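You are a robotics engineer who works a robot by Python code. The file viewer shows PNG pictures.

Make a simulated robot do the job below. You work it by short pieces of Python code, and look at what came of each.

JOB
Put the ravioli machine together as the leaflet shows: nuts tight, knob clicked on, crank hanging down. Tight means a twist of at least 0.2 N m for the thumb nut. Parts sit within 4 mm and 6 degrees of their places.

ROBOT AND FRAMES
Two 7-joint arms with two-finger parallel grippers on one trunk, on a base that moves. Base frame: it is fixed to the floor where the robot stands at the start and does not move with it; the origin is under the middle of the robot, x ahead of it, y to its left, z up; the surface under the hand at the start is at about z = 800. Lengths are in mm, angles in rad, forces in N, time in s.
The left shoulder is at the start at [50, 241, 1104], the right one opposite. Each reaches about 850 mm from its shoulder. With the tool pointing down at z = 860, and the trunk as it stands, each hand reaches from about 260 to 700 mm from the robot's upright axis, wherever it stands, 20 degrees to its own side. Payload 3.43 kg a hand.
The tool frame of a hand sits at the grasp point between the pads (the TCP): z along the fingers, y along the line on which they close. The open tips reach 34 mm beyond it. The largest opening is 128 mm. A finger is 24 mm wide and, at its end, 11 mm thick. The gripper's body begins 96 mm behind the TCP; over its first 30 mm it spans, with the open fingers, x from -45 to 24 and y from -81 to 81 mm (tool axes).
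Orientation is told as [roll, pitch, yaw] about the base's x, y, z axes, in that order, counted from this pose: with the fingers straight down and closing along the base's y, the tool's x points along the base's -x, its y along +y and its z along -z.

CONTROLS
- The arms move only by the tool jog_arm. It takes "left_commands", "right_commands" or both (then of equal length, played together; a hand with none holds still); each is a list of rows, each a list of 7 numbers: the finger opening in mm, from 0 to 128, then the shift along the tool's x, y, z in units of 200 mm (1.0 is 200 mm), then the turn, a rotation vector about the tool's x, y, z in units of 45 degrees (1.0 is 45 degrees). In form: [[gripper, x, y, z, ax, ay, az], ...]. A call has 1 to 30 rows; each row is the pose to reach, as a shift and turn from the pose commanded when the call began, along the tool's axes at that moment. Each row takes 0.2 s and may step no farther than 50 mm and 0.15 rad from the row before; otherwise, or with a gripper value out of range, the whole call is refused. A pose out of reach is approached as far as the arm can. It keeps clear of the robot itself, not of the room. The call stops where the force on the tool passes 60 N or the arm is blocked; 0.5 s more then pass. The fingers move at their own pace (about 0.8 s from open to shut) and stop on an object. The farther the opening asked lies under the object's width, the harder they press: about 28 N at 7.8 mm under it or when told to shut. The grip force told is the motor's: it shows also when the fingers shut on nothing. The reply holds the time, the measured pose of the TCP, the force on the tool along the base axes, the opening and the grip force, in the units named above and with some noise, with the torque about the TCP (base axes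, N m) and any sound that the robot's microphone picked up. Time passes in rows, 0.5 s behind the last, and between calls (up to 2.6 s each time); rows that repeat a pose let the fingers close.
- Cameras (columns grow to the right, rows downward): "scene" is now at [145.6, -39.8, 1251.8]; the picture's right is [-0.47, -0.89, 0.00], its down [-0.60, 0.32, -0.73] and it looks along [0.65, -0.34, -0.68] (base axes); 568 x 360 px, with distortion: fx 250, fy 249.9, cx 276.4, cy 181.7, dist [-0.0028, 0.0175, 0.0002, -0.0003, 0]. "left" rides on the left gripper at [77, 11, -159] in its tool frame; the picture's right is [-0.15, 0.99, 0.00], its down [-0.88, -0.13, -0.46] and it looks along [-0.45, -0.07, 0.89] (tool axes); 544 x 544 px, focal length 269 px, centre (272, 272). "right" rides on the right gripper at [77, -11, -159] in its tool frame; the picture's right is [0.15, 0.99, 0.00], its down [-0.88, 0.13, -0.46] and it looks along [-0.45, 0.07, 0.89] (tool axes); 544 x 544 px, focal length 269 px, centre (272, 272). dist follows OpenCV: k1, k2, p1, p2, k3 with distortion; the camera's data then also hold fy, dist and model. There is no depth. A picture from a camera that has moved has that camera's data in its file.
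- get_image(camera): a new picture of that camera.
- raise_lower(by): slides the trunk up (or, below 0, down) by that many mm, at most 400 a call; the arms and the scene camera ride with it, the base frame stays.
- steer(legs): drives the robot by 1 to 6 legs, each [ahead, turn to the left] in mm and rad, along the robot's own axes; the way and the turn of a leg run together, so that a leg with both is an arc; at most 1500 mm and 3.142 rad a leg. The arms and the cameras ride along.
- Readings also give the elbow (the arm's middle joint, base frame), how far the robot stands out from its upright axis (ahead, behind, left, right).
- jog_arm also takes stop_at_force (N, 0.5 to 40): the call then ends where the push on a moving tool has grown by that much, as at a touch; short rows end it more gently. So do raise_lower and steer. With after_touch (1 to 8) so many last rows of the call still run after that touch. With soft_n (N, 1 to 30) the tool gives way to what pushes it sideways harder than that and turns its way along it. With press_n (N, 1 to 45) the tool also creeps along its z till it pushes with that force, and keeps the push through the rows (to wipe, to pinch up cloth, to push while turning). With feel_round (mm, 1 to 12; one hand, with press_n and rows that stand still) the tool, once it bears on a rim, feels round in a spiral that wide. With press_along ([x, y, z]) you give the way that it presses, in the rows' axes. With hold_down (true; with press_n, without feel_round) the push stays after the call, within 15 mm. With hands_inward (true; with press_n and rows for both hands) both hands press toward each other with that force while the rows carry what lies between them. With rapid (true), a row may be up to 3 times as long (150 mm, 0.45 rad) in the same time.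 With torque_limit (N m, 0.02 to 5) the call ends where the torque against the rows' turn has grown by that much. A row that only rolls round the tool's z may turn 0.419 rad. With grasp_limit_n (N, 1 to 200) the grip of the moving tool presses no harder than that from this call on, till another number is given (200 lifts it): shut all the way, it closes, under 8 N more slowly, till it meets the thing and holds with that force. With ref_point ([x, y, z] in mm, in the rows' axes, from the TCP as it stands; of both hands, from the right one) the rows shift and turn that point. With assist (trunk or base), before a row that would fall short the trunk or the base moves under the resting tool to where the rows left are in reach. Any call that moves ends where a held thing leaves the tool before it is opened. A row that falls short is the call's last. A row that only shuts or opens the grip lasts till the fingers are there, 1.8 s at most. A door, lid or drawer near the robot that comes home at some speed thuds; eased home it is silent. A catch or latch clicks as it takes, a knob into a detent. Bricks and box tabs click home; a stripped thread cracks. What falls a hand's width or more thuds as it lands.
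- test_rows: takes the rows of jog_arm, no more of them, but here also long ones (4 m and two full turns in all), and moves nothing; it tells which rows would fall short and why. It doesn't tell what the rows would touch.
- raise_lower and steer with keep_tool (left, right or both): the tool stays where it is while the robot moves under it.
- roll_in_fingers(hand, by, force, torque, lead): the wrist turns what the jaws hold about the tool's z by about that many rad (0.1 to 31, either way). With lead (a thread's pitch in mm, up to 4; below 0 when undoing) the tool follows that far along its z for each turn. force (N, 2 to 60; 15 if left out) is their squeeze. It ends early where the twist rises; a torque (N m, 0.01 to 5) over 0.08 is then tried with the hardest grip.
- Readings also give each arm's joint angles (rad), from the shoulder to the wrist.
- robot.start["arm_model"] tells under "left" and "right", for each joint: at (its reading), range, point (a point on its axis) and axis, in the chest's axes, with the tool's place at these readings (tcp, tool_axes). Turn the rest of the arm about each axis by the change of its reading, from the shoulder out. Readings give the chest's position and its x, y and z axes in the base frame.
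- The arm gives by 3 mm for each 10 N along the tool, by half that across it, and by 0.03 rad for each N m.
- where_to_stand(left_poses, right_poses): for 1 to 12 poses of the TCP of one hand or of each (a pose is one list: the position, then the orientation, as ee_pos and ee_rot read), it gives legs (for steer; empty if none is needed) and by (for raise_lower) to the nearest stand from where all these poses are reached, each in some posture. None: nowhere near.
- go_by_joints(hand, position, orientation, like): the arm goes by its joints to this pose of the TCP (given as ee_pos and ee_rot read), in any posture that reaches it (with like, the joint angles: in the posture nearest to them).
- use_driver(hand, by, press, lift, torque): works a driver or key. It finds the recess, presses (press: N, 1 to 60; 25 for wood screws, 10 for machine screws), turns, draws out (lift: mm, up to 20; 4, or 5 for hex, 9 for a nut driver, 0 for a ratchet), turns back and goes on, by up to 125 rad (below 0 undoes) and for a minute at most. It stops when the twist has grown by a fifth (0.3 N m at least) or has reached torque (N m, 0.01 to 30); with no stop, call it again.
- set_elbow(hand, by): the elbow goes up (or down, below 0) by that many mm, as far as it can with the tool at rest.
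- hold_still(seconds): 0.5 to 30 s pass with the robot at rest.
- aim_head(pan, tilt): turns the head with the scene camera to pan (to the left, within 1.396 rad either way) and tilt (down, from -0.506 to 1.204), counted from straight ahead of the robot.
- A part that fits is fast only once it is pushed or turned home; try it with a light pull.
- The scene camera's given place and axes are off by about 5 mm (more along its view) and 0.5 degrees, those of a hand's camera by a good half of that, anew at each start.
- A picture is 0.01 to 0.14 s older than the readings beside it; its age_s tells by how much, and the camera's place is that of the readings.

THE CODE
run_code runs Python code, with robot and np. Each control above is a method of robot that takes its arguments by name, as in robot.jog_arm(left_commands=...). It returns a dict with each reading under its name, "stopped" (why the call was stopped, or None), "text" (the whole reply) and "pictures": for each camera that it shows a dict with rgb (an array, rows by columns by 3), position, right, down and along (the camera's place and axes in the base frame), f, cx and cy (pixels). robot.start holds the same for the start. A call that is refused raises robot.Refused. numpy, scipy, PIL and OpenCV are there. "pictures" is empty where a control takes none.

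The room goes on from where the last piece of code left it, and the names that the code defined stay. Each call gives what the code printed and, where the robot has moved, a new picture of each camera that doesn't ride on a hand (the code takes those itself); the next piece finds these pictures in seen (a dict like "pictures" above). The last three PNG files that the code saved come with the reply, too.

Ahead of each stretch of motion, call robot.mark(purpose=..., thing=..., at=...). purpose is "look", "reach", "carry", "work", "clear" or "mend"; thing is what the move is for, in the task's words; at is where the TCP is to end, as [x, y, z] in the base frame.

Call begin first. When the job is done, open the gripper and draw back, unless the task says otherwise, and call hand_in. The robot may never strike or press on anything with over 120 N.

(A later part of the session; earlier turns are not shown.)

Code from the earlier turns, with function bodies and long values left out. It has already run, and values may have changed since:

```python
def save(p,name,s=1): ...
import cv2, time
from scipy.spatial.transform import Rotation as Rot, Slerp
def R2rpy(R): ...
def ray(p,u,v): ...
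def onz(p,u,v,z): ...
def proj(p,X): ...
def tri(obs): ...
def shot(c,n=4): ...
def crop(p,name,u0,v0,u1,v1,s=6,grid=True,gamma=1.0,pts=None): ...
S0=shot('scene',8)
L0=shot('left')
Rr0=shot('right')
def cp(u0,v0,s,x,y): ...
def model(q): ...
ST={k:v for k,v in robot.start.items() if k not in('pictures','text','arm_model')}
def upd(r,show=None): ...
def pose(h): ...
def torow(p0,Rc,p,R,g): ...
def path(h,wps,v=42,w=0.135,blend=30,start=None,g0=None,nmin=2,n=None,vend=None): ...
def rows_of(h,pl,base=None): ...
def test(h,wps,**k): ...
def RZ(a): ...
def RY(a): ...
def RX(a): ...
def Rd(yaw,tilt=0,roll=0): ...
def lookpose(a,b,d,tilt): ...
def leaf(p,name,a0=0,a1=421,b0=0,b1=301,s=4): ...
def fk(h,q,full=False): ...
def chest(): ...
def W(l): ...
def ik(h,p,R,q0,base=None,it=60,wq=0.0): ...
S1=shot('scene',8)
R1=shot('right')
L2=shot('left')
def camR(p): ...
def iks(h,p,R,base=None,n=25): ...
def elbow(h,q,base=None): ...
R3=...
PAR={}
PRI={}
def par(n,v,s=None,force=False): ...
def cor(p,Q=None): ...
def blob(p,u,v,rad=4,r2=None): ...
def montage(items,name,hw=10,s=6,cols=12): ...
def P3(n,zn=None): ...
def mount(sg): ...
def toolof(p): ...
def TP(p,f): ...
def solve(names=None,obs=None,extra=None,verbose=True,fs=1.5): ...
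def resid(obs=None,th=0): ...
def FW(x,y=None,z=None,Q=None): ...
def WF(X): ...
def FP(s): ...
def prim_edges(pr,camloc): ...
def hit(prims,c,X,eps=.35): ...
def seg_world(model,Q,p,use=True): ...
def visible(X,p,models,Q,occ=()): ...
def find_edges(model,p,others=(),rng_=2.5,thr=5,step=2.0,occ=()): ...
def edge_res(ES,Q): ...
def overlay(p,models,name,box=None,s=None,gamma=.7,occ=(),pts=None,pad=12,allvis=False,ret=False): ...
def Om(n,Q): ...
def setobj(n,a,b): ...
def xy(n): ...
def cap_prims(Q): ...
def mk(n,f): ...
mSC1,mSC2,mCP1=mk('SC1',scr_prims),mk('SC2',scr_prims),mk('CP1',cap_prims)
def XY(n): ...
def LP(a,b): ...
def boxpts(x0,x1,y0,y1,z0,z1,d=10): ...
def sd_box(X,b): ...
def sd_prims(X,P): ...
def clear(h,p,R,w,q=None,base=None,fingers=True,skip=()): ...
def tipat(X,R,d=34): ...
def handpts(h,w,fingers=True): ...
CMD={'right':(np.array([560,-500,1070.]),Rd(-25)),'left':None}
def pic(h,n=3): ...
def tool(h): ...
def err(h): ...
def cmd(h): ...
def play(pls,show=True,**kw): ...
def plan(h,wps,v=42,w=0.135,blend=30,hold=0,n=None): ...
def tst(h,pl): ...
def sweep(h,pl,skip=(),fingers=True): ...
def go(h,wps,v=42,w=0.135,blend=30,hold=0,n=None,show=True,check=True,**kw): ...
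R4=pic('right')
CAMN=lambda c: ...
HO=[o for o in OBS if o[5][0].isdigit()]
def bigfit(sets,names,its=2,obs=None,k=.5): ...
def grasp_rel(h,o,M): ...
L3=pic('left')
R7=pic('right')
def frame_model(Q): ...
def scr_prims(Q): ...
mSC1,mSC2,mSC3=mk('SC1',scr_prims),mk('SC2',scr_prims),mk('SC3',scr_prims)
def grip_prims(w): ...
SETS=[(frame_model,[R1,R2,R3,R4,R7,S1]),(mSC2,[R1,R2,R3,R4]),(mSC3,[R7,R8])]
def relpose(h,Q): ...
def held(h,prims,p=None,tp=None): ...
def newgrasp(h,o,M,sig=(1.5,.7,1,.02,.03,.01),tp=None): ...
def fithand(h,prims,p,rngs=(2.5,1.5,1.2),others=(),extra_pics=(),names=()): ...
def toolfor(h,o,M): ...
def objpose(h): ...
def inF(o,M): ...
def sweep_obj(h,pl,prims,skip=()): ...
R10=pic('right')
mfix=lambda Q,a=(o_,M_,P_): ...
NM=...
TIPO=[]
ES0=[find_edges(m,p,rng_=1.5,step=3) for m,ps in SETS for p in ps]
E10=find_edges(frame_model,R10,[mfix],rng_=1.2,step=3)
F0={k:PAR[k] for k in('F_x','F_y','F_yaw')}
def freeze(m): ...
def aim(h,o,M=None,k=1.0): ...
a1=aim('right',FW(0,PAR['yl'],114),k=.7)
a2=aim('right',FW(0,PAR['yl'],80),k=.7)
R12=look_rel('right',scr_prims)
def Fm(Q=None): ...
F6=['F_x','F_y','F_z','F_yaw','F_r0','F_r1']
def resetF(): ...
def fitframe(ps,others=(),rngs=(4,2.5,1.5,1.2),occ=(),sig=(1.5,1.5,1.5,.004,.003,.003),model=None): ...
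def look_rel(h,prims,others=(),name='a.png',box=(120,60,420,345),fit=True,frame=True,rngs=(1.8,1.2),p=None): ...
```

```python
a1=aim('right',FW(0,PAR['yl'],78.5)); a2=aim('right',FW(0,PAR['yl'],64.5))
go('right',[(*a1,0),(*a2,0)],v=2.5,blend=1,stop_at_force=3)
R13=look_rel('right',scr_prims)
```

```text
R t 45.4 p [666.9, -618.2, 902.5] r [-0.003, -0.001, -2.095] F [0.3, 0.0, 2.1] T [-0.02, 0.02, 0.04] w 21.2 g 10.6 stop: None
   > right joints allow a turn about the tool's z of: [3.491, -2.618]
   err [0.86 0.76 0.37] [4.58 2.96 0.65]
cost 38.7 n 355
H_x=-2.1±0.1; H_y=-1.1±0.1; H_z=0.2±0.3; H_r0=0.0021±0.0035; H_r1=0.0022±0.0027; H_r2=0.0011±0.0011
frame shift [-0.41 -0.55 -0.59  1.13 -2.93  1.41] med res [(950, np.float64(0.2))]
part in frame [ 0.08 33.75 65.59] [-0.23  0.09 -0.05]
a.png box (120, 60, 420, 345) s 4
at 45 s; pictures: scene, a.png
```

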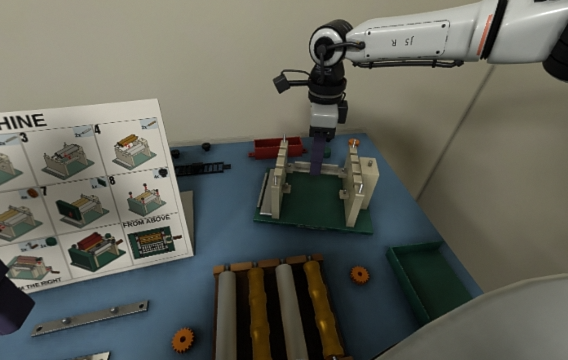

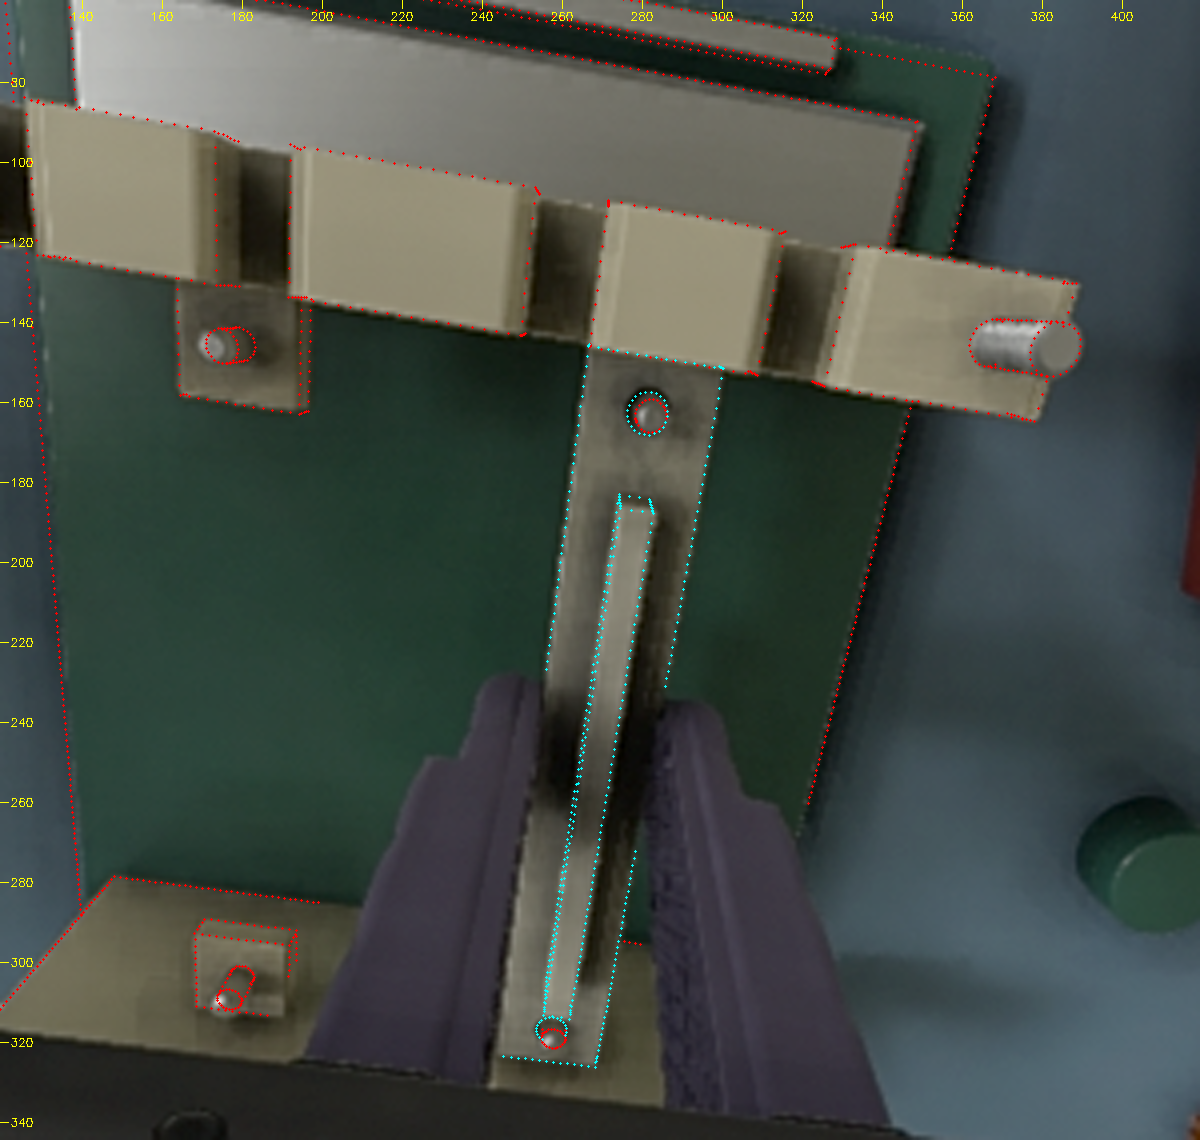

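```python
resetF(); PAR['lp']=11
def placed(prims,x,y,z,M=np.eye(3)):
    def m(Q):
        o,MF=Fm(Q); return o+MF@np.array([x,y,z],float),MF@M,prims(Q)
    return m
mS_rear=placed(scr_prims,0,PAR['yl'],66)
for it in range(2):
    ES=[find_edges(mSC1,p,rng_=2-it*.7) for p in (R1,R3,L0,L2,L3,S0)]; solve(XY('SC1'),obs=[],extra=lambda Q:edge_res(ES,Q),fs=.8,verbose=it==1)
p0,R=cmd('right')
Rg=Rd(np.degrees(PAR['SC1_yaw'])-180); pg=tipat([*xy('SC1'),801.2],Rg)
plr=[(p0,R,36)]+plan('right',[(p0+[0,0,115],R,36),(np.array([540,-330,1000.]),Rd(-110),36),(pg+[0,-15,110],Rg,36),(pg+[0,0,35],Rg,36)],blend=45)
pll=plan('left',[((350,190,1080),Rd(10,0),128)])
print(len(plr),len(pll),sweep('right',plr),tst('right',plr[:12]),tst('left',pll))
q,e,a=ik('right',pg,Rg,ST['right_joint angles']);print(q,e,elbow('right',q))
print(robot.test_rows(left_commands=rows_of('left',pll+[pll[-1]]*(len(plr)-len(pll)),cmd('left')),right_commands=rows_of('right',plr,cmd('right')))['text'])
```

```text
cost 160.3 n 1026
SC1_x=478.7±0.1; SC1_y=-96.8±0.1; SC1_yaw=1.3359±0.0013
21 10 {'leaflet': 89.4, 'lstand': 109.4, 'frame': 40.7, 'wall': 186.1, 'table': 35.2} every row is in reach left hand would fall short: row 7, 8, 9, 10 (row 7: joint 1, 6 at its end (1 is at the shoulder); short by 35.0 mm and 0.035 rad; another posture of the arm reaches the last pose; with assist the robot looks for a place from which the rows are in reach)
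[ 1.58 -0.36 -1.71  1.13 -1.5   1.45  0.32] 18.802903720349537 [ 476.48 -409.01 1103.95]
left hand would fall short: row 7, 8, 9, 10, 11, 12, 13, 14, 15, 16, 17, 18, 19, 20, 21 (row 7: joint 1, 6 at its end (1 is at the shoulder); short by 35.0 mm and 0.035 rad; another posture of the arm reaches the last pose; with assist the robot looks for a place from which the rows are in reach)
right hand would fall short: row 18, 19, 20, 21 (row 18: the arm would meet the robot's body; short by 9.0 mm and 0.0 rad; no clear posture reaches the last pose from here; it does with the tool turned by [0.227, 0.14, 0.0] rad about the base axes; with assist the robot looks for a place from which the rows are in reach)
at 45 s; pictures: scene
```

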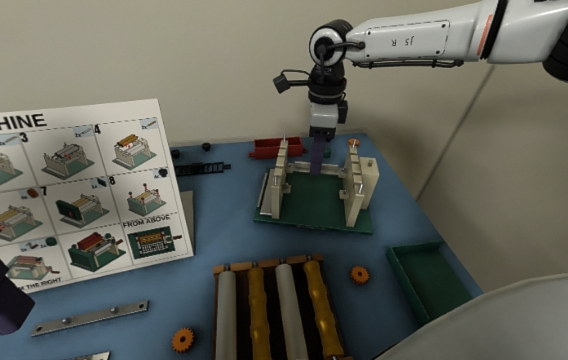

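```python
def both(pll,plr):
    N=max(len(pll),len(plr)); pll=pll+[pll[-1]]*(N-len(pll)); plr=plr+[plr[-1]]*(N-len(plr))
    ii=np.round(np.linspace(0,N-1,min(N,30))).astype(int)
    return robot.test_rows(left_commands=rows_of('left',[pll[i] for i in ii],cmd('left')),right_commands=rows_of('right',[plr[i] for i in ii],cmd('right')))['text']
for P_,R_ in [((420,180,1020),Rd(0,10)),((450,200,1030),Rd(10,15)),((400,150,1000),Rd(0,10))]:
    print(P_,tst('left',plan('left',[(P_,R_,128)])))
pll=plan('left',[((450,200,1030),Rd(10,15),128)])
for tilt in(-10,-15,-20):
    Rg=Rd(np.degrees(PAR['SC1_yaw'])-180,tilt); pg=tipat([*xy('SC1'),801.2+12*np.sin(np.radians(-tilt))],Rg)
    plr=[(p0,R,36)]+plan('right',[(p0+[0,0,115],R,36),(np.array([540,-330,1000.]),Rd(-110,tilt/2),36),(pg+[0,-25,100],Rg,36),(pg,Rg,36)],blend=45)
    print(tilt,both(pll,plr))
```

```text
(420, 180, 1020) every row is in reach
(450, 200, 1030) every row is in reach
(400, 150, 1000) every row is in reach
-10 every row is in reach
-15 every row is in reach
-20 every row is in reach
at 45 s; pictures: scene
```

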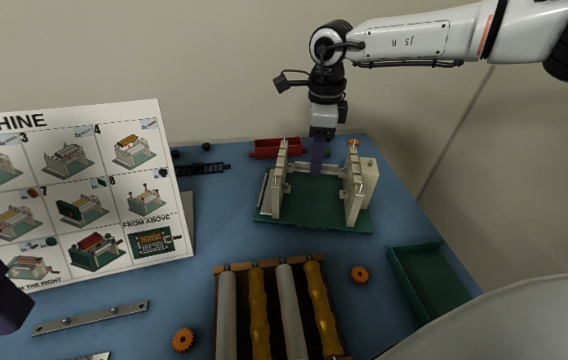

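```python
tilt=-10
Rg=Rd(np.degrees(PAR['SC1_yaw'])-180,tilt); pg=tipat([*xy('SC1'),801.0+12*np.sin(np.radians(-tilt))],Rg)
pll=plan('left',[((430,170,1020),Rd(5,12),128)],n=14)
robot.mark(purpose='clear',thing='scraper bar',at=list(p0+[0,0,115]))
play({'right':[(p0,R,36)]},show=False)
robot.mark(purpose='reach',thing='second scraper bar',at=list(pg))
plr=plan('right',[(p0+[0,0,115],R,36),(np.array([540,-330,1000.]),Rd(-110,tilt/2),36),(pg+[0,-25,100],Rg,36),(pg+[0,-3,30],Rg,36)],blend=45)
t=both(pll,plr); print(t); assert 'every row' in t
play({'right':plr,'left':pll})
R14=pic('right'); L4=pic('left')
def fitobj(n,m,ps,others=(),rngs=(3,2,1.2),names=()):
    for k in XY(n): PRI[k]=(PAR[k],.05 if 'yaw' in k else 5)
    for i,rg in enumerate(rngs):
        ES=[find_edges(m,p,others,rng_=rg) for p in ps]; solve(XY(n)+list(names),obs=[],extra=lambda Q:edge_res(ES,Q),fs=max(.8,rg*.5),verbose=i==len(rngs)-1)
fitobj('SC1',mSC1,[R14]); overlay(R14,[mSC1,mCP1],'a.png',pad=60); save(L4,'b.png',2)
```

```text
every row is in reach
L t 51.0 p [431.2, 169.8, 1021.8] r [-0.002, -0.212, 0.086] F [-0.8, -0.2, -0.2] T [0.01, 0.02, 0.03] w 128.0 g 0.1 stop: None
R t 51.0 p [477.5, -105.7, 866.1] r [-0.001, 0.176, -1.802] F [-0.1, 0.4, 0.0] T [-0.01, 0.03, 0.01] w 36.1 g 0.0 stop: None
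   > left joints allow a turn about the tool's z of: [0.175, -5.76]
   > right joints allow a turn about the tool's z of: [1.745, -3.316]
   err [-2.05  1.46  0.24] [0.73 1.47 0.55]
   err [ 1.05 -1.44  2.13] [-2.15 -3.11 -0.26]
cost 19.9 n 414
SC1_x=477.8±0.0; SC1_y=-96.1±0.1; SC1_yaw=1.3377±0.0009
a.png box (186, 85, 355, 372) s 4
at 51 s; pictures: scene, a.png, b.png
```

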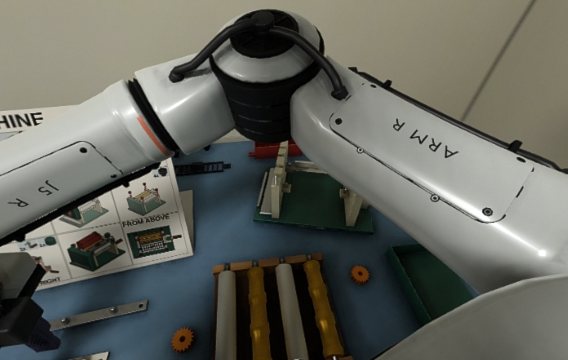

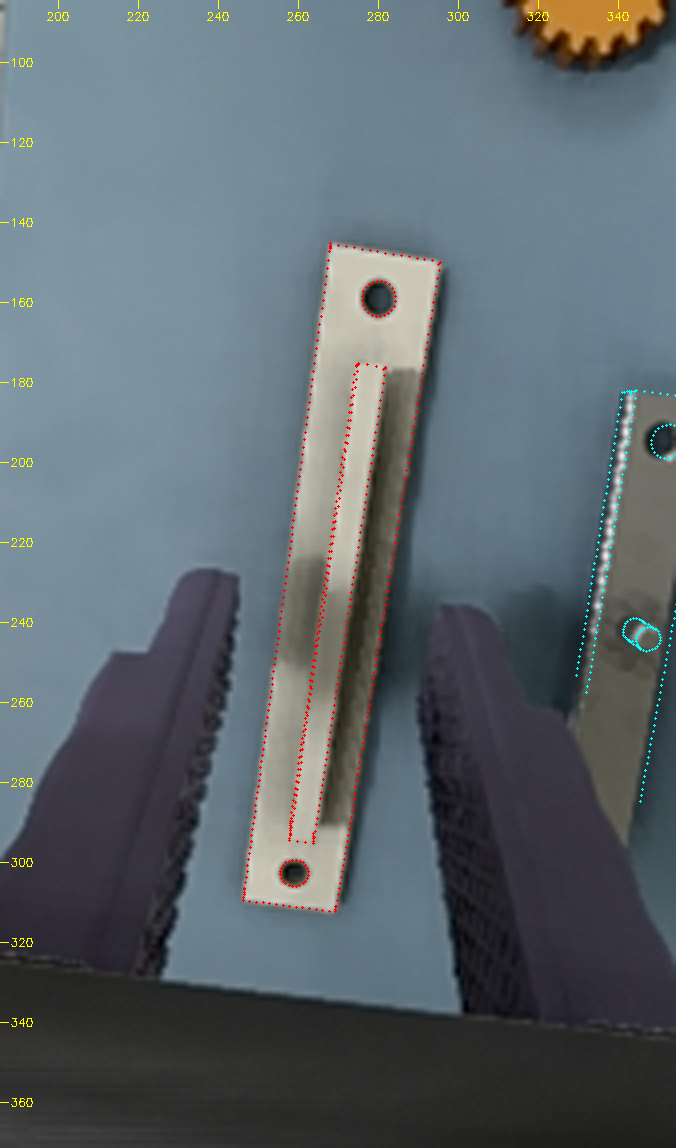

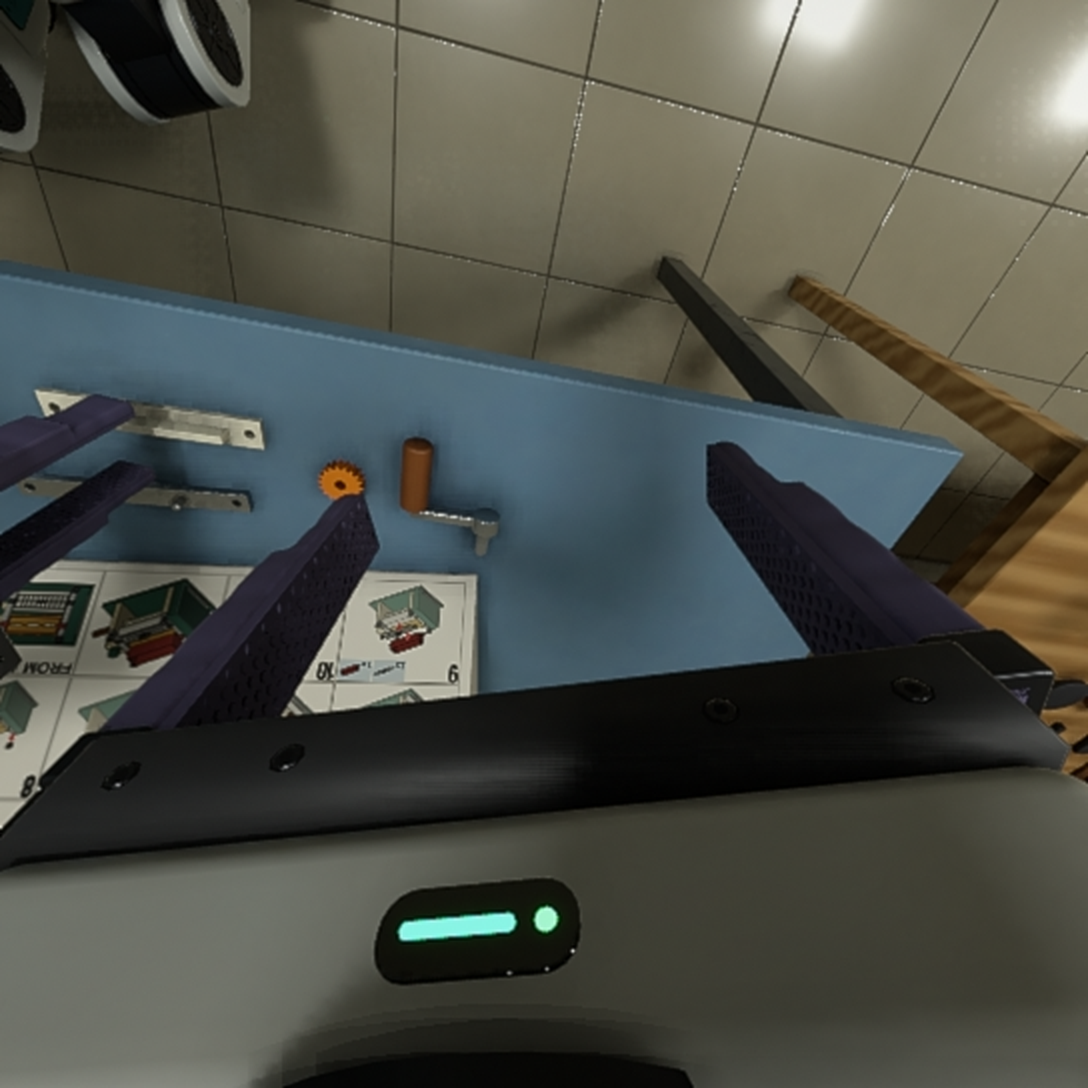

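```python
def grip_at(h,pg,Rg,w,lim=7,v=14,via=None):
    pl=plan(h,([(via,Rg,w)] if via is not None else [])+[(pg,Rg,w)],v=v,blend=8); pl+=[(pg,Rg,0)]
    return play({h:pl},grasp_limit_n=lim)
Rg=Rd(np.degrees(PAR['SC1_yaw'])-180,tilt); pg=tipat([*xy('SC1'),800.8+12*np.sin(np.radians(-tilt))],Rg)
grip_at('right',pg,Rg,36)
R15=pic('right'); o,M=Om('SC1',PAR); newgrasp('right',o,M@RZ(180),sig=(1.5,1.5,.7,.005,.005,.01),tp=CMD['right']); m=fithand('right',scr_prims,R15); overlay(R15,[m],'a.png',pad=30); print(relpose('right',PAR))
```

```text
R t 53.6 p [475.4, -102.5, 835.0] r [0.0, 0.175, -1.806] F [0.1, 0.6, 0.1] T [0.0, -0.01, -0.01] w 21.5 g 7.3 stop: None
   > right joints allow a turn about the tool's z of: [1.222, -3.316]
   err [1.06 0.35 1.13] [ 1.03  1.02 -0.44]
cost 23.5 n 387
H_x=-0.0±0.1; H_y=0.1±0.1; H_z=-0.1±0.3; H_r0=0.0013±0.0036; H_r1=0.0014±0.0043; H_r2=-0.0003±0.0011
a.png box (214, 112, 329, 360) s 5
(array([-0.53,  0.15, 36.75]), array([[-0.99,  0.  ,  0.17],
       [ 0.  ,  1.  ,  0.  ],
       [-0.17,  0.  , -0.99]]))
at 54 s; pictures: scene, a.png
```

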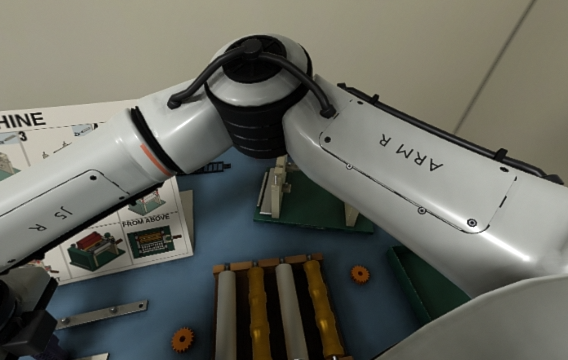

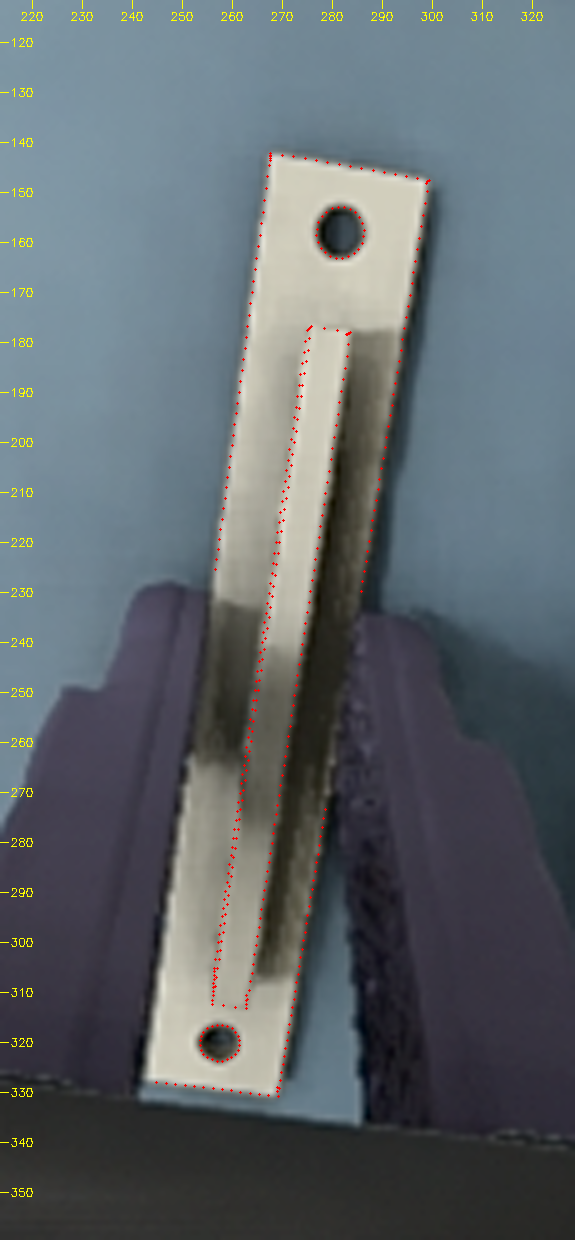

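```python
resetF(); MF=Fm()[1]; p0,R=cmd('right')
pt,Rt=toolfor('right',FW(0,-PAR['yl'],120),MF)
T=[(p0+[0,-10,70],R,0),(np.array([520,-300,1000.]),Rd(-110,-10),0),(pt+[0,0,40],Rt,0),(pt,Rt,0)]
pl=plan('right',T,blend=45); print(len(pl),sweep('right',pl),sweep_obj('right',pl[:-2],scr_prims))
robot.mark(purpose='carry',thing='second scraper bar',at=list(pt-[0,0,54]))
go('right',T,blend=45,grasp_limit_n=12)
R16=look_rel('right',scr_prims,others=[mS_rear])
```

```text
17 {'leaflet': 112.4, 'lstand': 124.2, 'frame': 35.0, 'wall': 259.3, 'table': 10.2} {'leaflet': 77.6, 'lstand': 118.5, 'frame': 27.1, 'wall': 298.7, 'table': 9.3}
R t 57.5 p [606.2, -590.3, 955.9] r [-0.003, 0.176, -2.09] F [0.0, -0.8, -1.3] T [0.0, -0.01, -0.01] w 21.2 g 10.9 stop: None
   > right joints allow a turn about the tool's z of: [3.316, -2.793]
   err [ 1.66  1.57 -0.36] [2.81 2.89 4.84]
cost 34.6 n 384
H_x=0.1±0.1; H_y=-0.0±0.1; H_z=-0.2±0.3; H_r0=0.0043±0.0039; H_r1=0.0024±0.0044; H_r2=0.0010±0.0013
frame shift [-0.18  0.69  1.04  1.98  0.94 -0.81] med res [(664, np.float64(0.15))]
part in frame [ -1.84 -33.47 118.75] [-0.46  0.16  0.12]
a.png box (120, 60, 420, 345) s 4
at 58 s; pictures: scene, a.png
```

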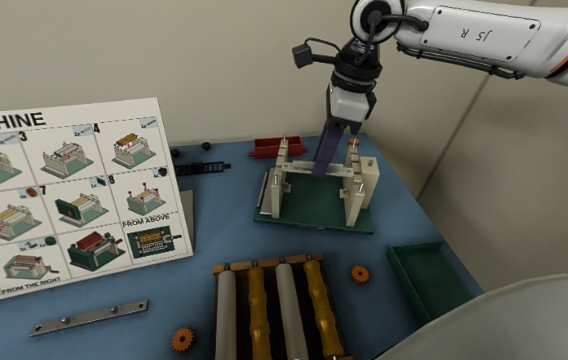

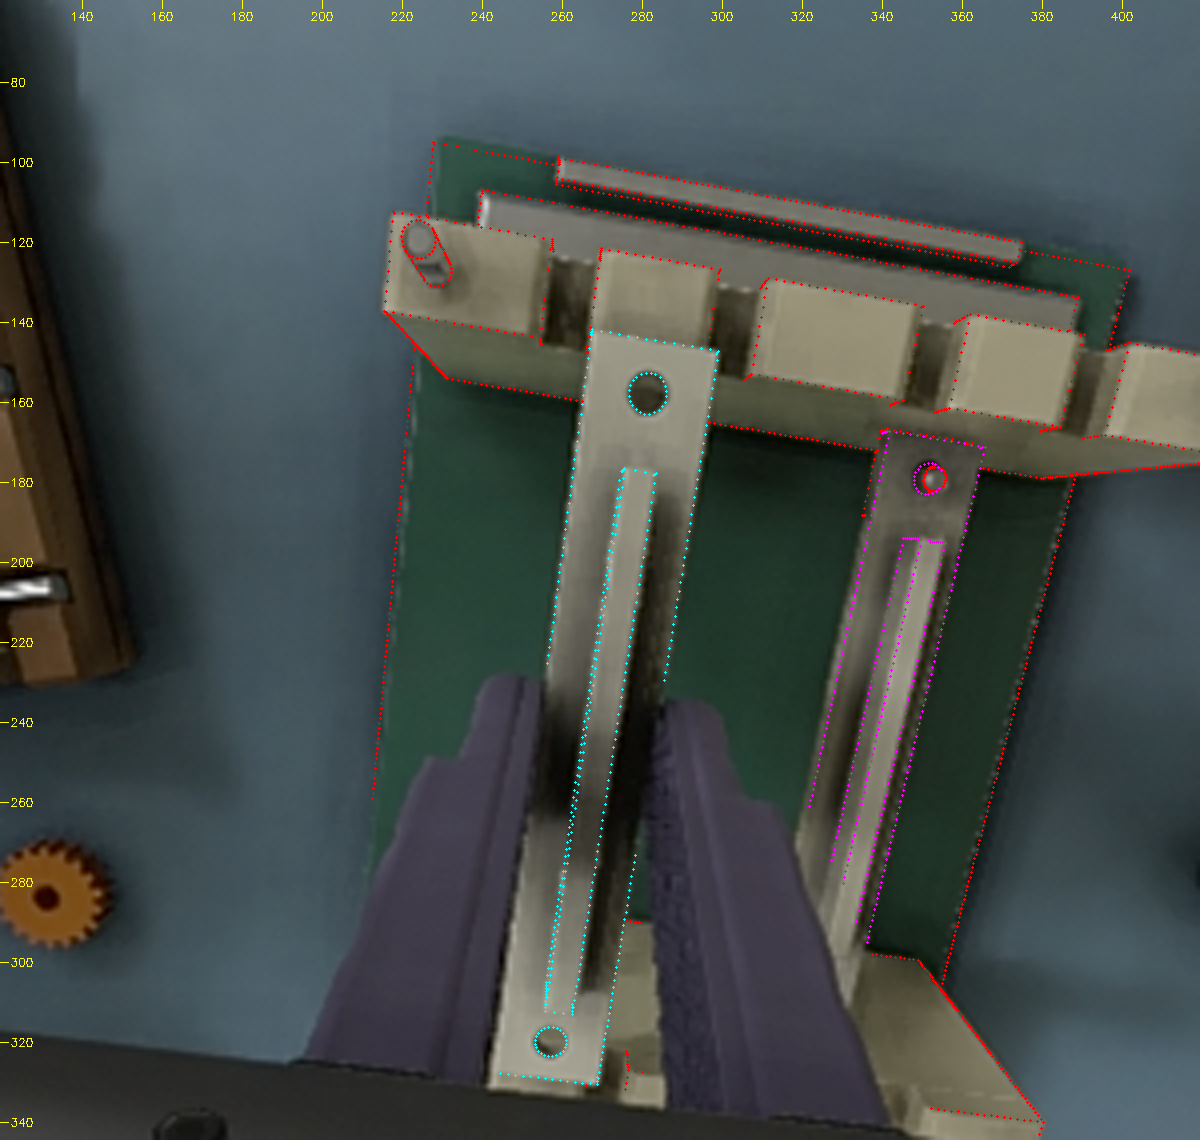

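```python
a1=aim('right',FW(0,-PAR['yl'],114),k=.9); a2=aim('right',FW(0,-PAR['yl'],80),k=.9)
go('right',[(*a1,0),(*a2,0)],v=5,blend=2,stop_at_force=3)
R17=look_rel('right',scr_prims,others=[mS_rear])
```

```text
R t 59.8 p [604.1, -590.6, 917.5] r [0.005, 0.179, -2.089] F [0.3, 0.5, -1.2] T [0.03, 0.04, 0.02] w 21.2 g 10.8 stop: None
   > right joints allow a turn about the tool's z of: [3.142, -2.793]
   err [1.53 1.7  0.24] [ 5.92 -0.32  5.54]
cost 31.8 n 376
H_x=0.0±0.1; H_y=-0.0±0.1; H_z=-0.1±0.3; H_r0=0.0053±0.0039; H_r1=0.0009±0.0044; H_r2=0.0009±0.0013
frame shift [-0.47  0.99  1.    1.49  0.14 -0.7 ] med res [(816, np.float64(0.19))]
part in frame [ -0.28 -33.95  80.5 ] [0.04 0.16 0.11]
a.png box (120, 60, 420, 345) s 4
at 60 s; pictures: scene, a.png
```

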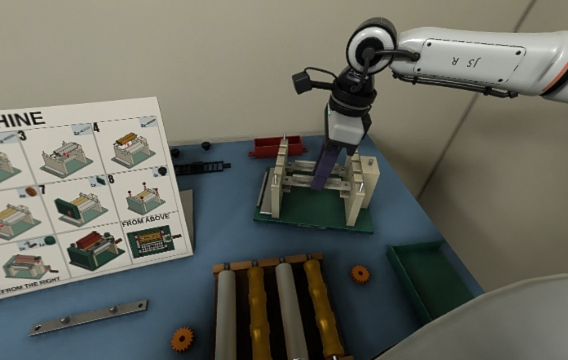

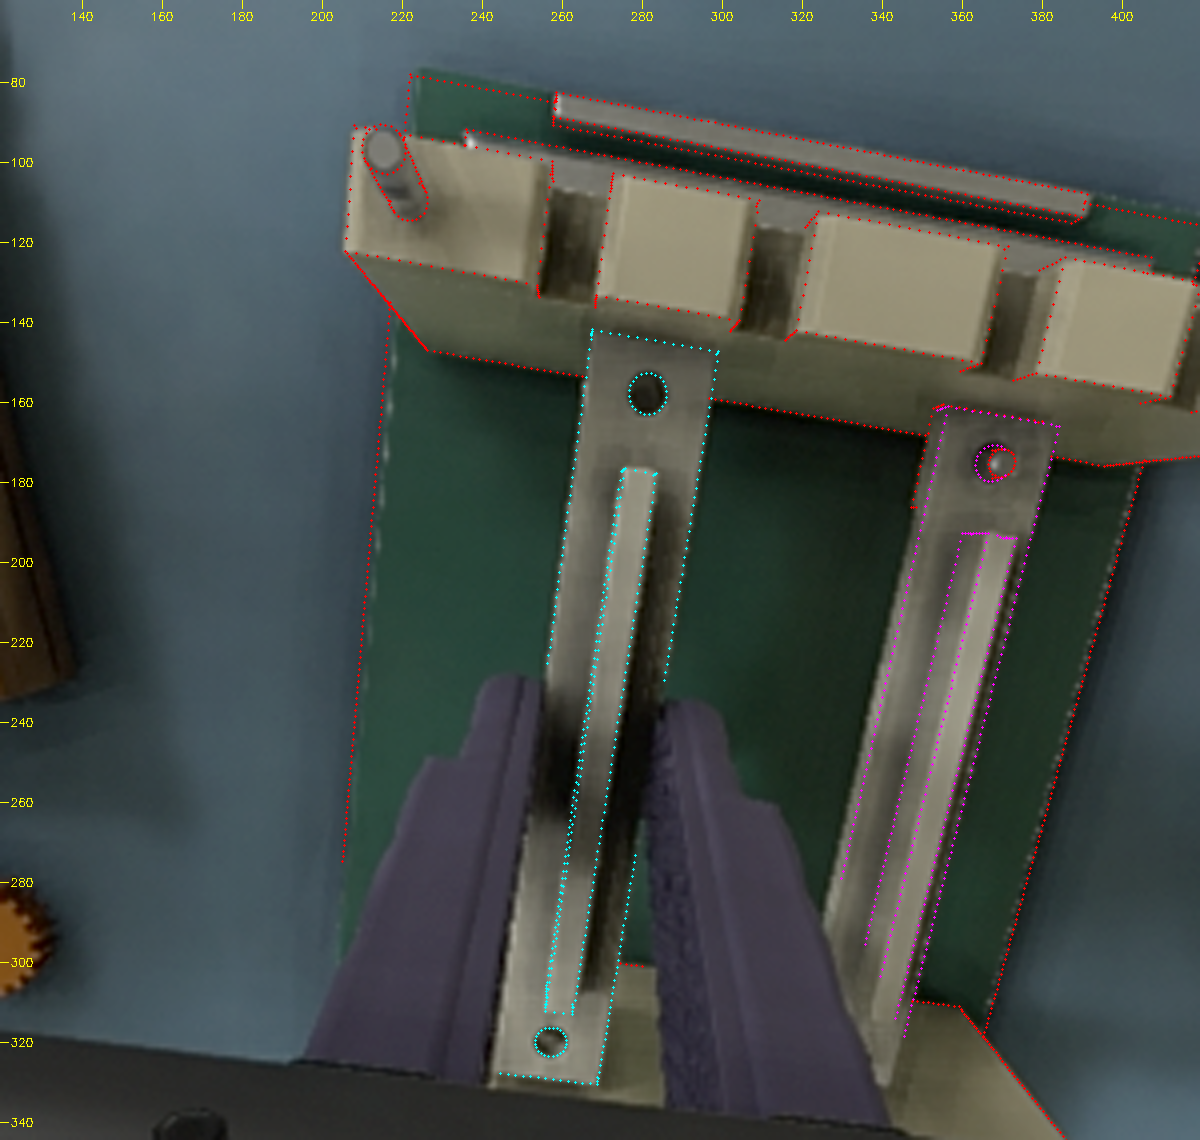

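```python
a1=aim('right',FW(0,-PAR['yl'],78.5)); a2=aim('right',FW(0,-PAR['yl'],64.5))
go('right',[(*a1,0),(*a2,0)],v=2.8,blend=1,stop_at_force=3)
R18=look_rel('right',scr_prims,others=[mS_rear])
crop(R1,'b.png',325,50,510,235,7,gamma=.6); crop(L3,'c.png',0,170,175,320,8,gamma=.6)
```

```text
R t 61.6 p [603.9, -591.8, 904.4] r [0.009, 0.173, -2.099] F [-0.6, 0.0, 3.5] T [0.09, -0.02, -0.03] w 21.2 g 11.2 stop: None
   > right joints allow a turn about the tool's z of: [3.142, -2.793]
   err [1.21 0.57 1.25] [ 3.47 -1.25 -3.57]
cost 37.6 n 368
H_x=-0.3±0.1; H_y=0.0±0.1; H_z=0.5±0.3; H_r0=0.0042±0.0040; H_r1=0.0029±0.0045; H_r2=0.0011±0.0015
frame shift [-0.3  -0.09  1.19 -0.53 -0.89 -4.4 ] med res [(902, np.float64(0.22))]
part in frame [  0.52 -34.49  64.67] [ 0.24  0.23 -0.43]
a.png box (120, 60, 420, 345) s 4
at 62 s; pictures: scene, a.png, b.png, c.png
```

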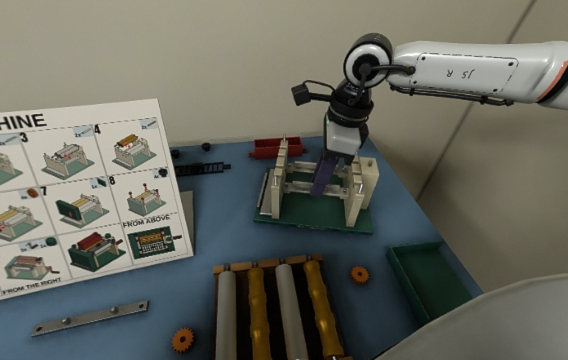

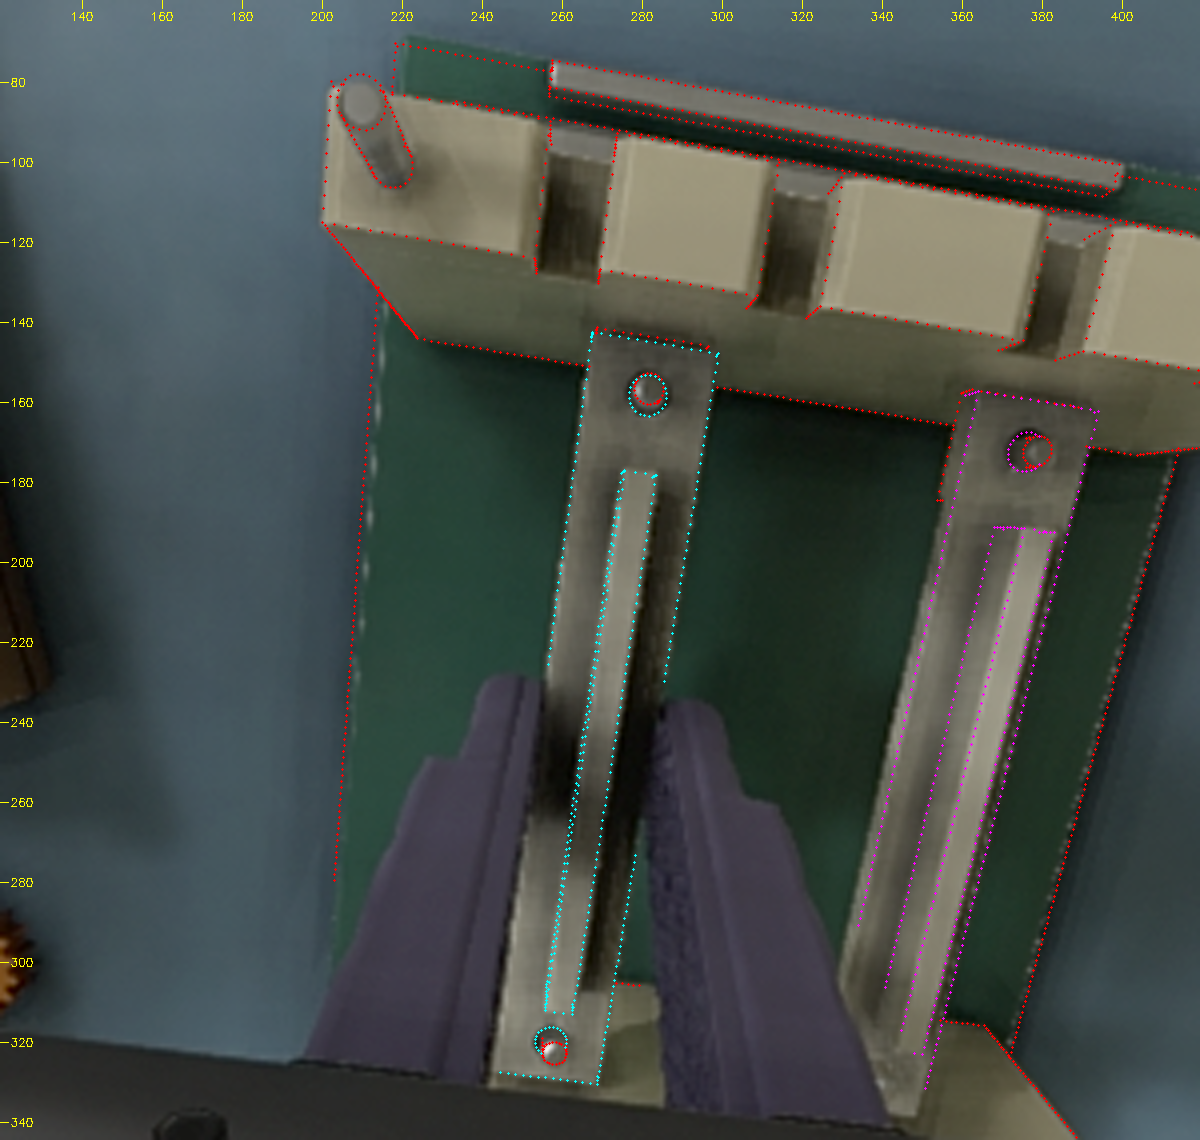

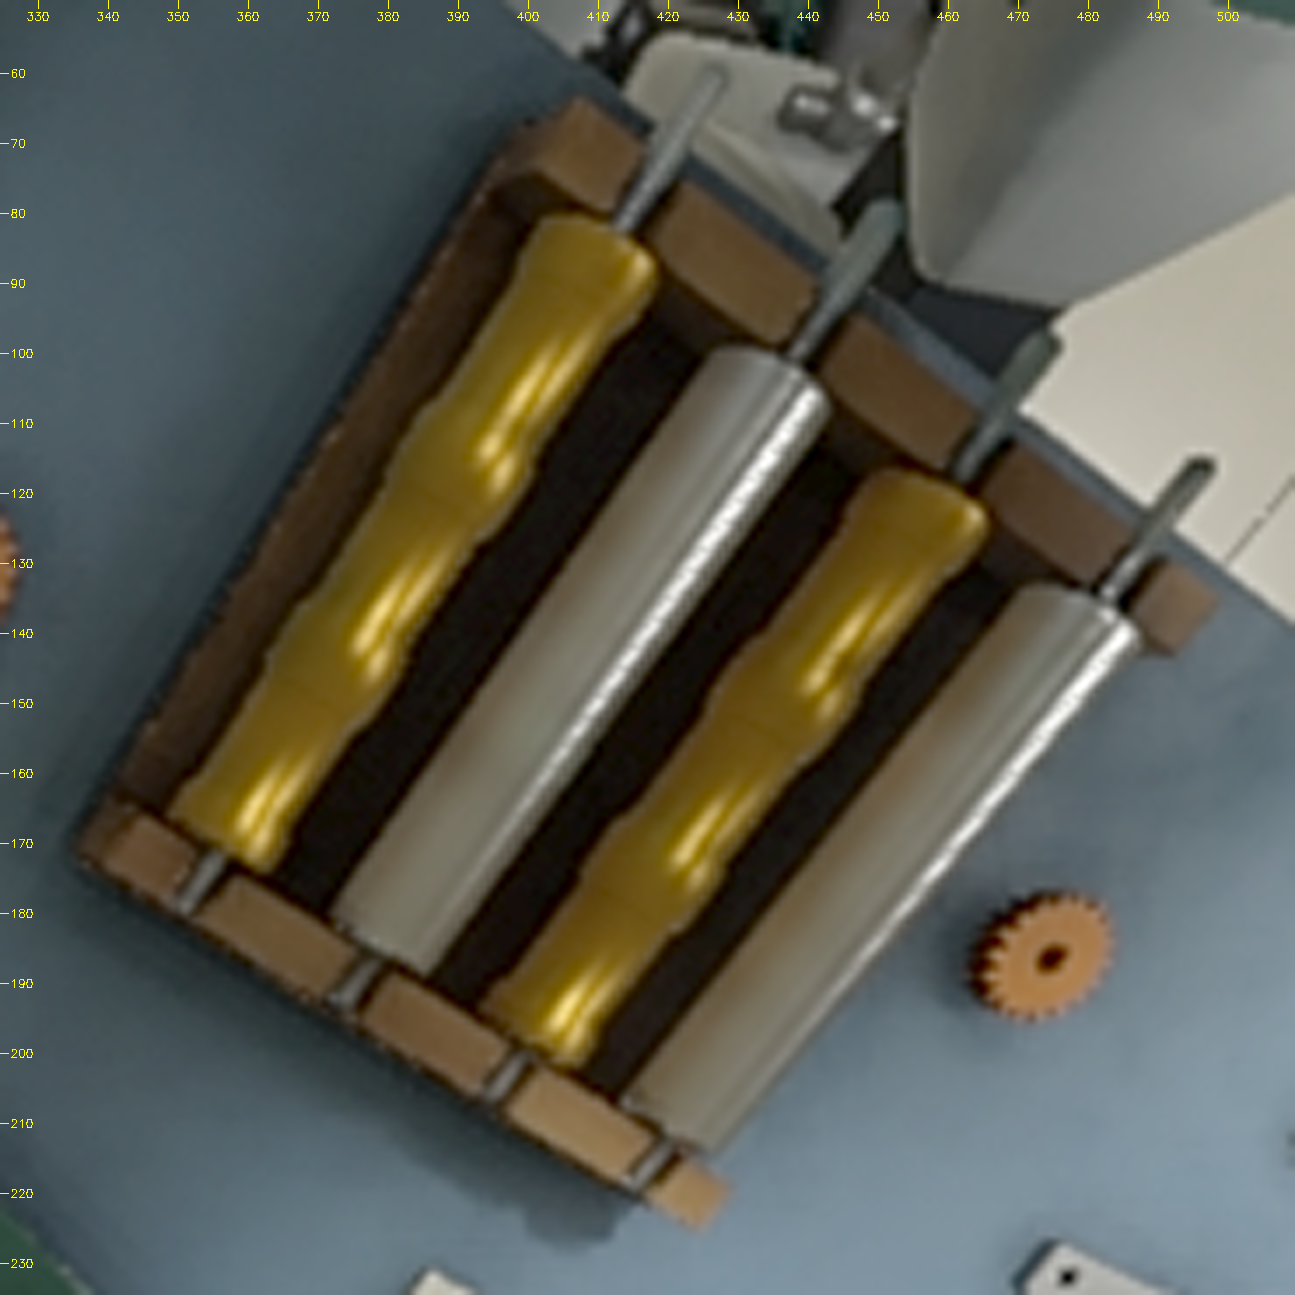

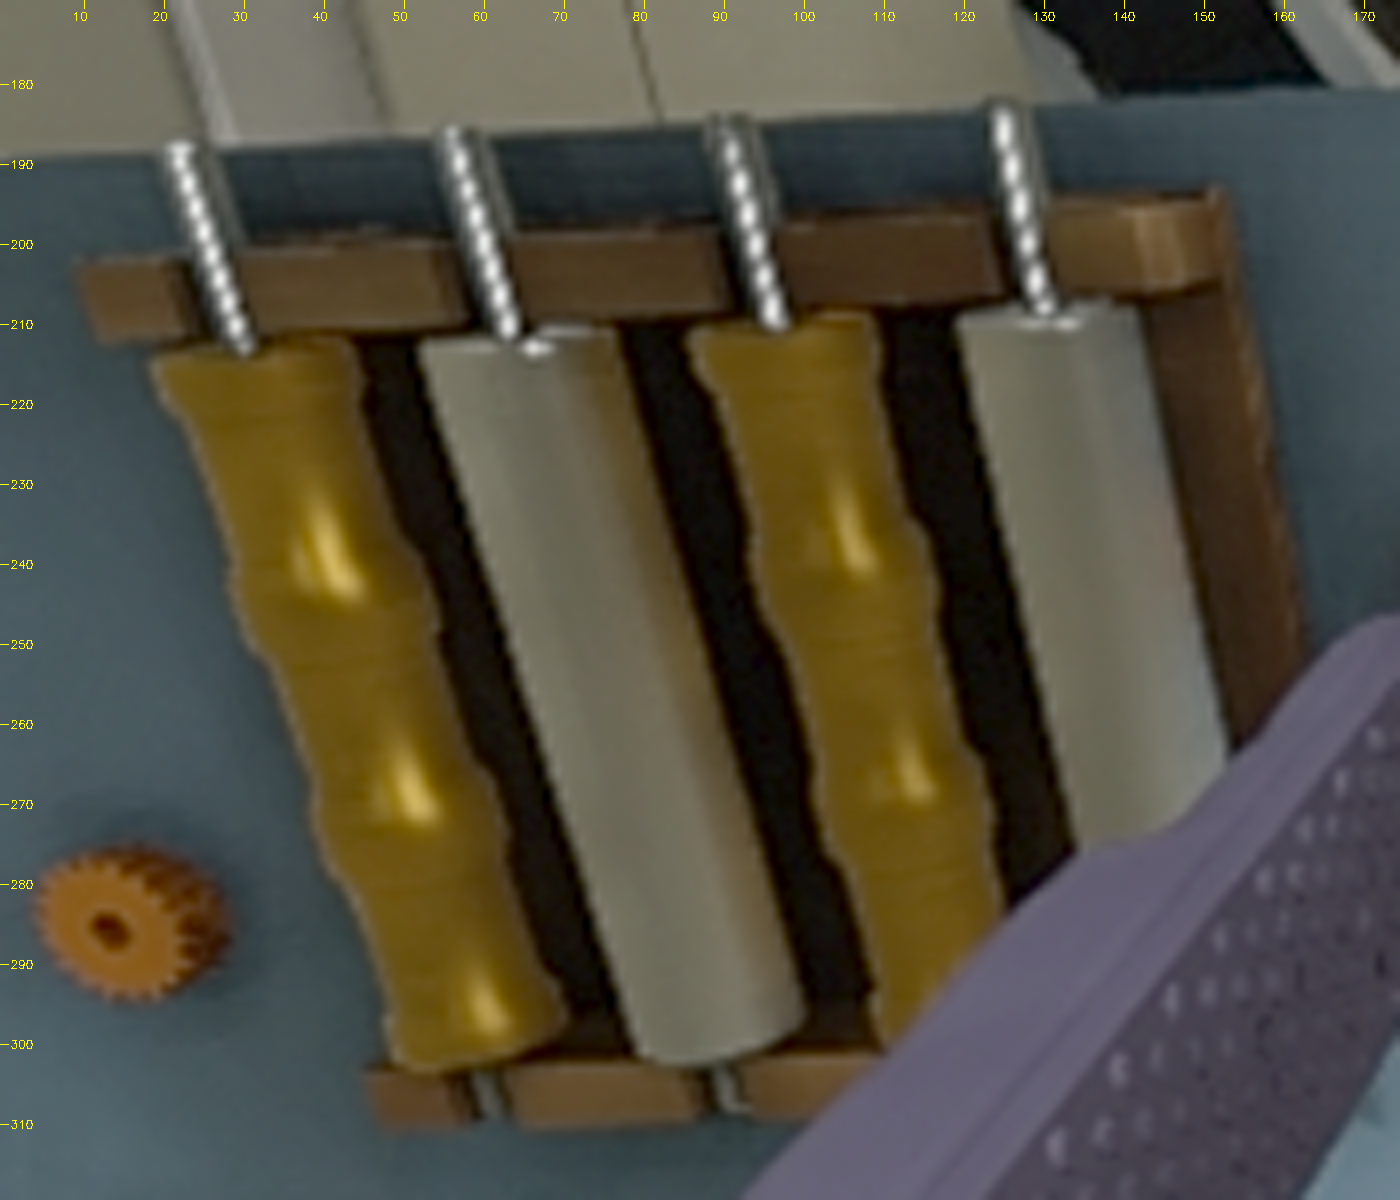

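```python
resetF(); mS_front=placed(scr_prims,0,-PAR['yl'],66)
for n,v,s in[('oR',14.5,1),('oL',69,2),('oS',88,4),('oT',115,5),('or',3.3,.6),('or2',3.8,.6),('oZ',42,5),('bR',15,1)]: par(n,v,s)
def rol_prims(Q):
    g=Q; return [('c',0,0,0,g['oR'],-g['oL'],g['oL']),('c',0,0,0,g['or'],g['oL'],g['oS'],'nobot'),('c',0,0,0,g['or'],-90,-g['oL'],'nobot notop'),('c',0,0,0,g['or2'],-g['oT'],-90,'notop')]
def bra_prims(Q):
    g=Q; R_=g['bR']; return [('c',0,0,0,12.6,-g['oL']+1,g['oL']-1,'no'),('c',0,0,0,R_,-g['oL'],-g['oL']+6,'notop'),('c',0,0,0,R_,g['oL']-6,g['oL'],'nobot'),('c',0,0,0,R_,-29,-17,'nobot notop'),('c',0,0,0,R_,17,29,'nobot notop')]+rol_prims(Q)[1:]
def mkr(n,f):
    def m(Q):
        o,M=Om(n,Q); return o+[0,0,Q['oZ']],M,f(Q)
    return m
for n,(a,b) in dict(O1=((1205,462),(632,1188)),O2=((1050,340),(490,1098)),O3=((888,205),(340,1003)),O4=((718,72),(187,908))).items():
    A=onz(cor(R1),*cp(325,50,7,*a),842);B=onz(cor(R1),*cp(325,50,7,*b),842); d=(B-A)/np.linalg.norm(B-A); print(n,A,B,np.linalg.norm(B-A))
    setobj(n,B-d*176,B)
print(tri([(cor(R1),*cp(325,50,7,1205,462)),(cor(L3),*cp(0,170,8,1012,105)),(cor(S0),1048/3-.5,699/3-.5)]))
mO=[mkr('O1',rol_prims),mkr('O2',bra_prims),mkr('O3',rol_prims),mkr('O4',bra_prims)]
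for i,rg in enumerate((3,2,1.5,1.2)):
    ES=[find_edges(m,p,[q for q in mO if q is not m],rng_=rg) for m in mO for p in(R1,R3,Rr0,L3,S1)]
    solve(sum([XY(f'O{k}') for k in range(1,5)],[])+['oR','oL','oS','oT','or','or2','oZ','bR'],obs=[],extra=lambda Q:edge_res(ES,Q),fs=.8,verbose=i==3)
overlay(R1,mO,'a.png',box=(325,50,510,235));overlay(R3,mO,'b.png',box=(210,0,400,160));overlay(L3,mO,'c.png',box=(0,170,175,320))
```

```text
O1 [ 340.8  -322.51  842.  ] [ 525.81 -368.38  842.  ] 190.61199735031474
O2 [ 328.77 -370.25  842.  ] [ 513.04 -416.01  842.  ] 189.86282490506517
O3 [ 315.65 -418.35  842.  ] [ 500.16 -464.08  842.  ] 190.09808874476113
O4 [ 303.94 -465.37  842.  ] [ 488.05 -510.75  842.  ] 189.61832153358895
(array([ 339.11, -314.29,  831.79]), [array([0.3, 0.7]), array([-1. ,  0.8]), array([0.1, 1. ])])
cost 184.5 n 1524
O1_x=441.2±0.1; O1_y=-345.8±0.1; O1_yaw=-0.2584±0.0017; O2_x=428.3±0.2; O2_y=-391.7±0.2; O2_yaw=-0.2410±0.0024; O3_x=415.8±0.1; O3_y=-442.1±0.1; O3_yaw=-0.2565±0.0017; O4_x=403.5±0.2; O4_y=-488.7±0.2; O4_yaw=-0.2420±0.0024; oR=12.2±0.1; oL=71.0±0.1; oS=87.3±0.2; oT=110.7±0.3; or=2.0±0.1; or2=3.3±0.2; oZ=34.9±0.2; bR=14.7±0.1
a.png box (325, 50, 510, 235) s 7
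b.png box (210, 0, 400, 160) s 7
c.png box (0, 170, 175, 320) s 8
at 62 s; pictures: a.png, b.png, c.png
```

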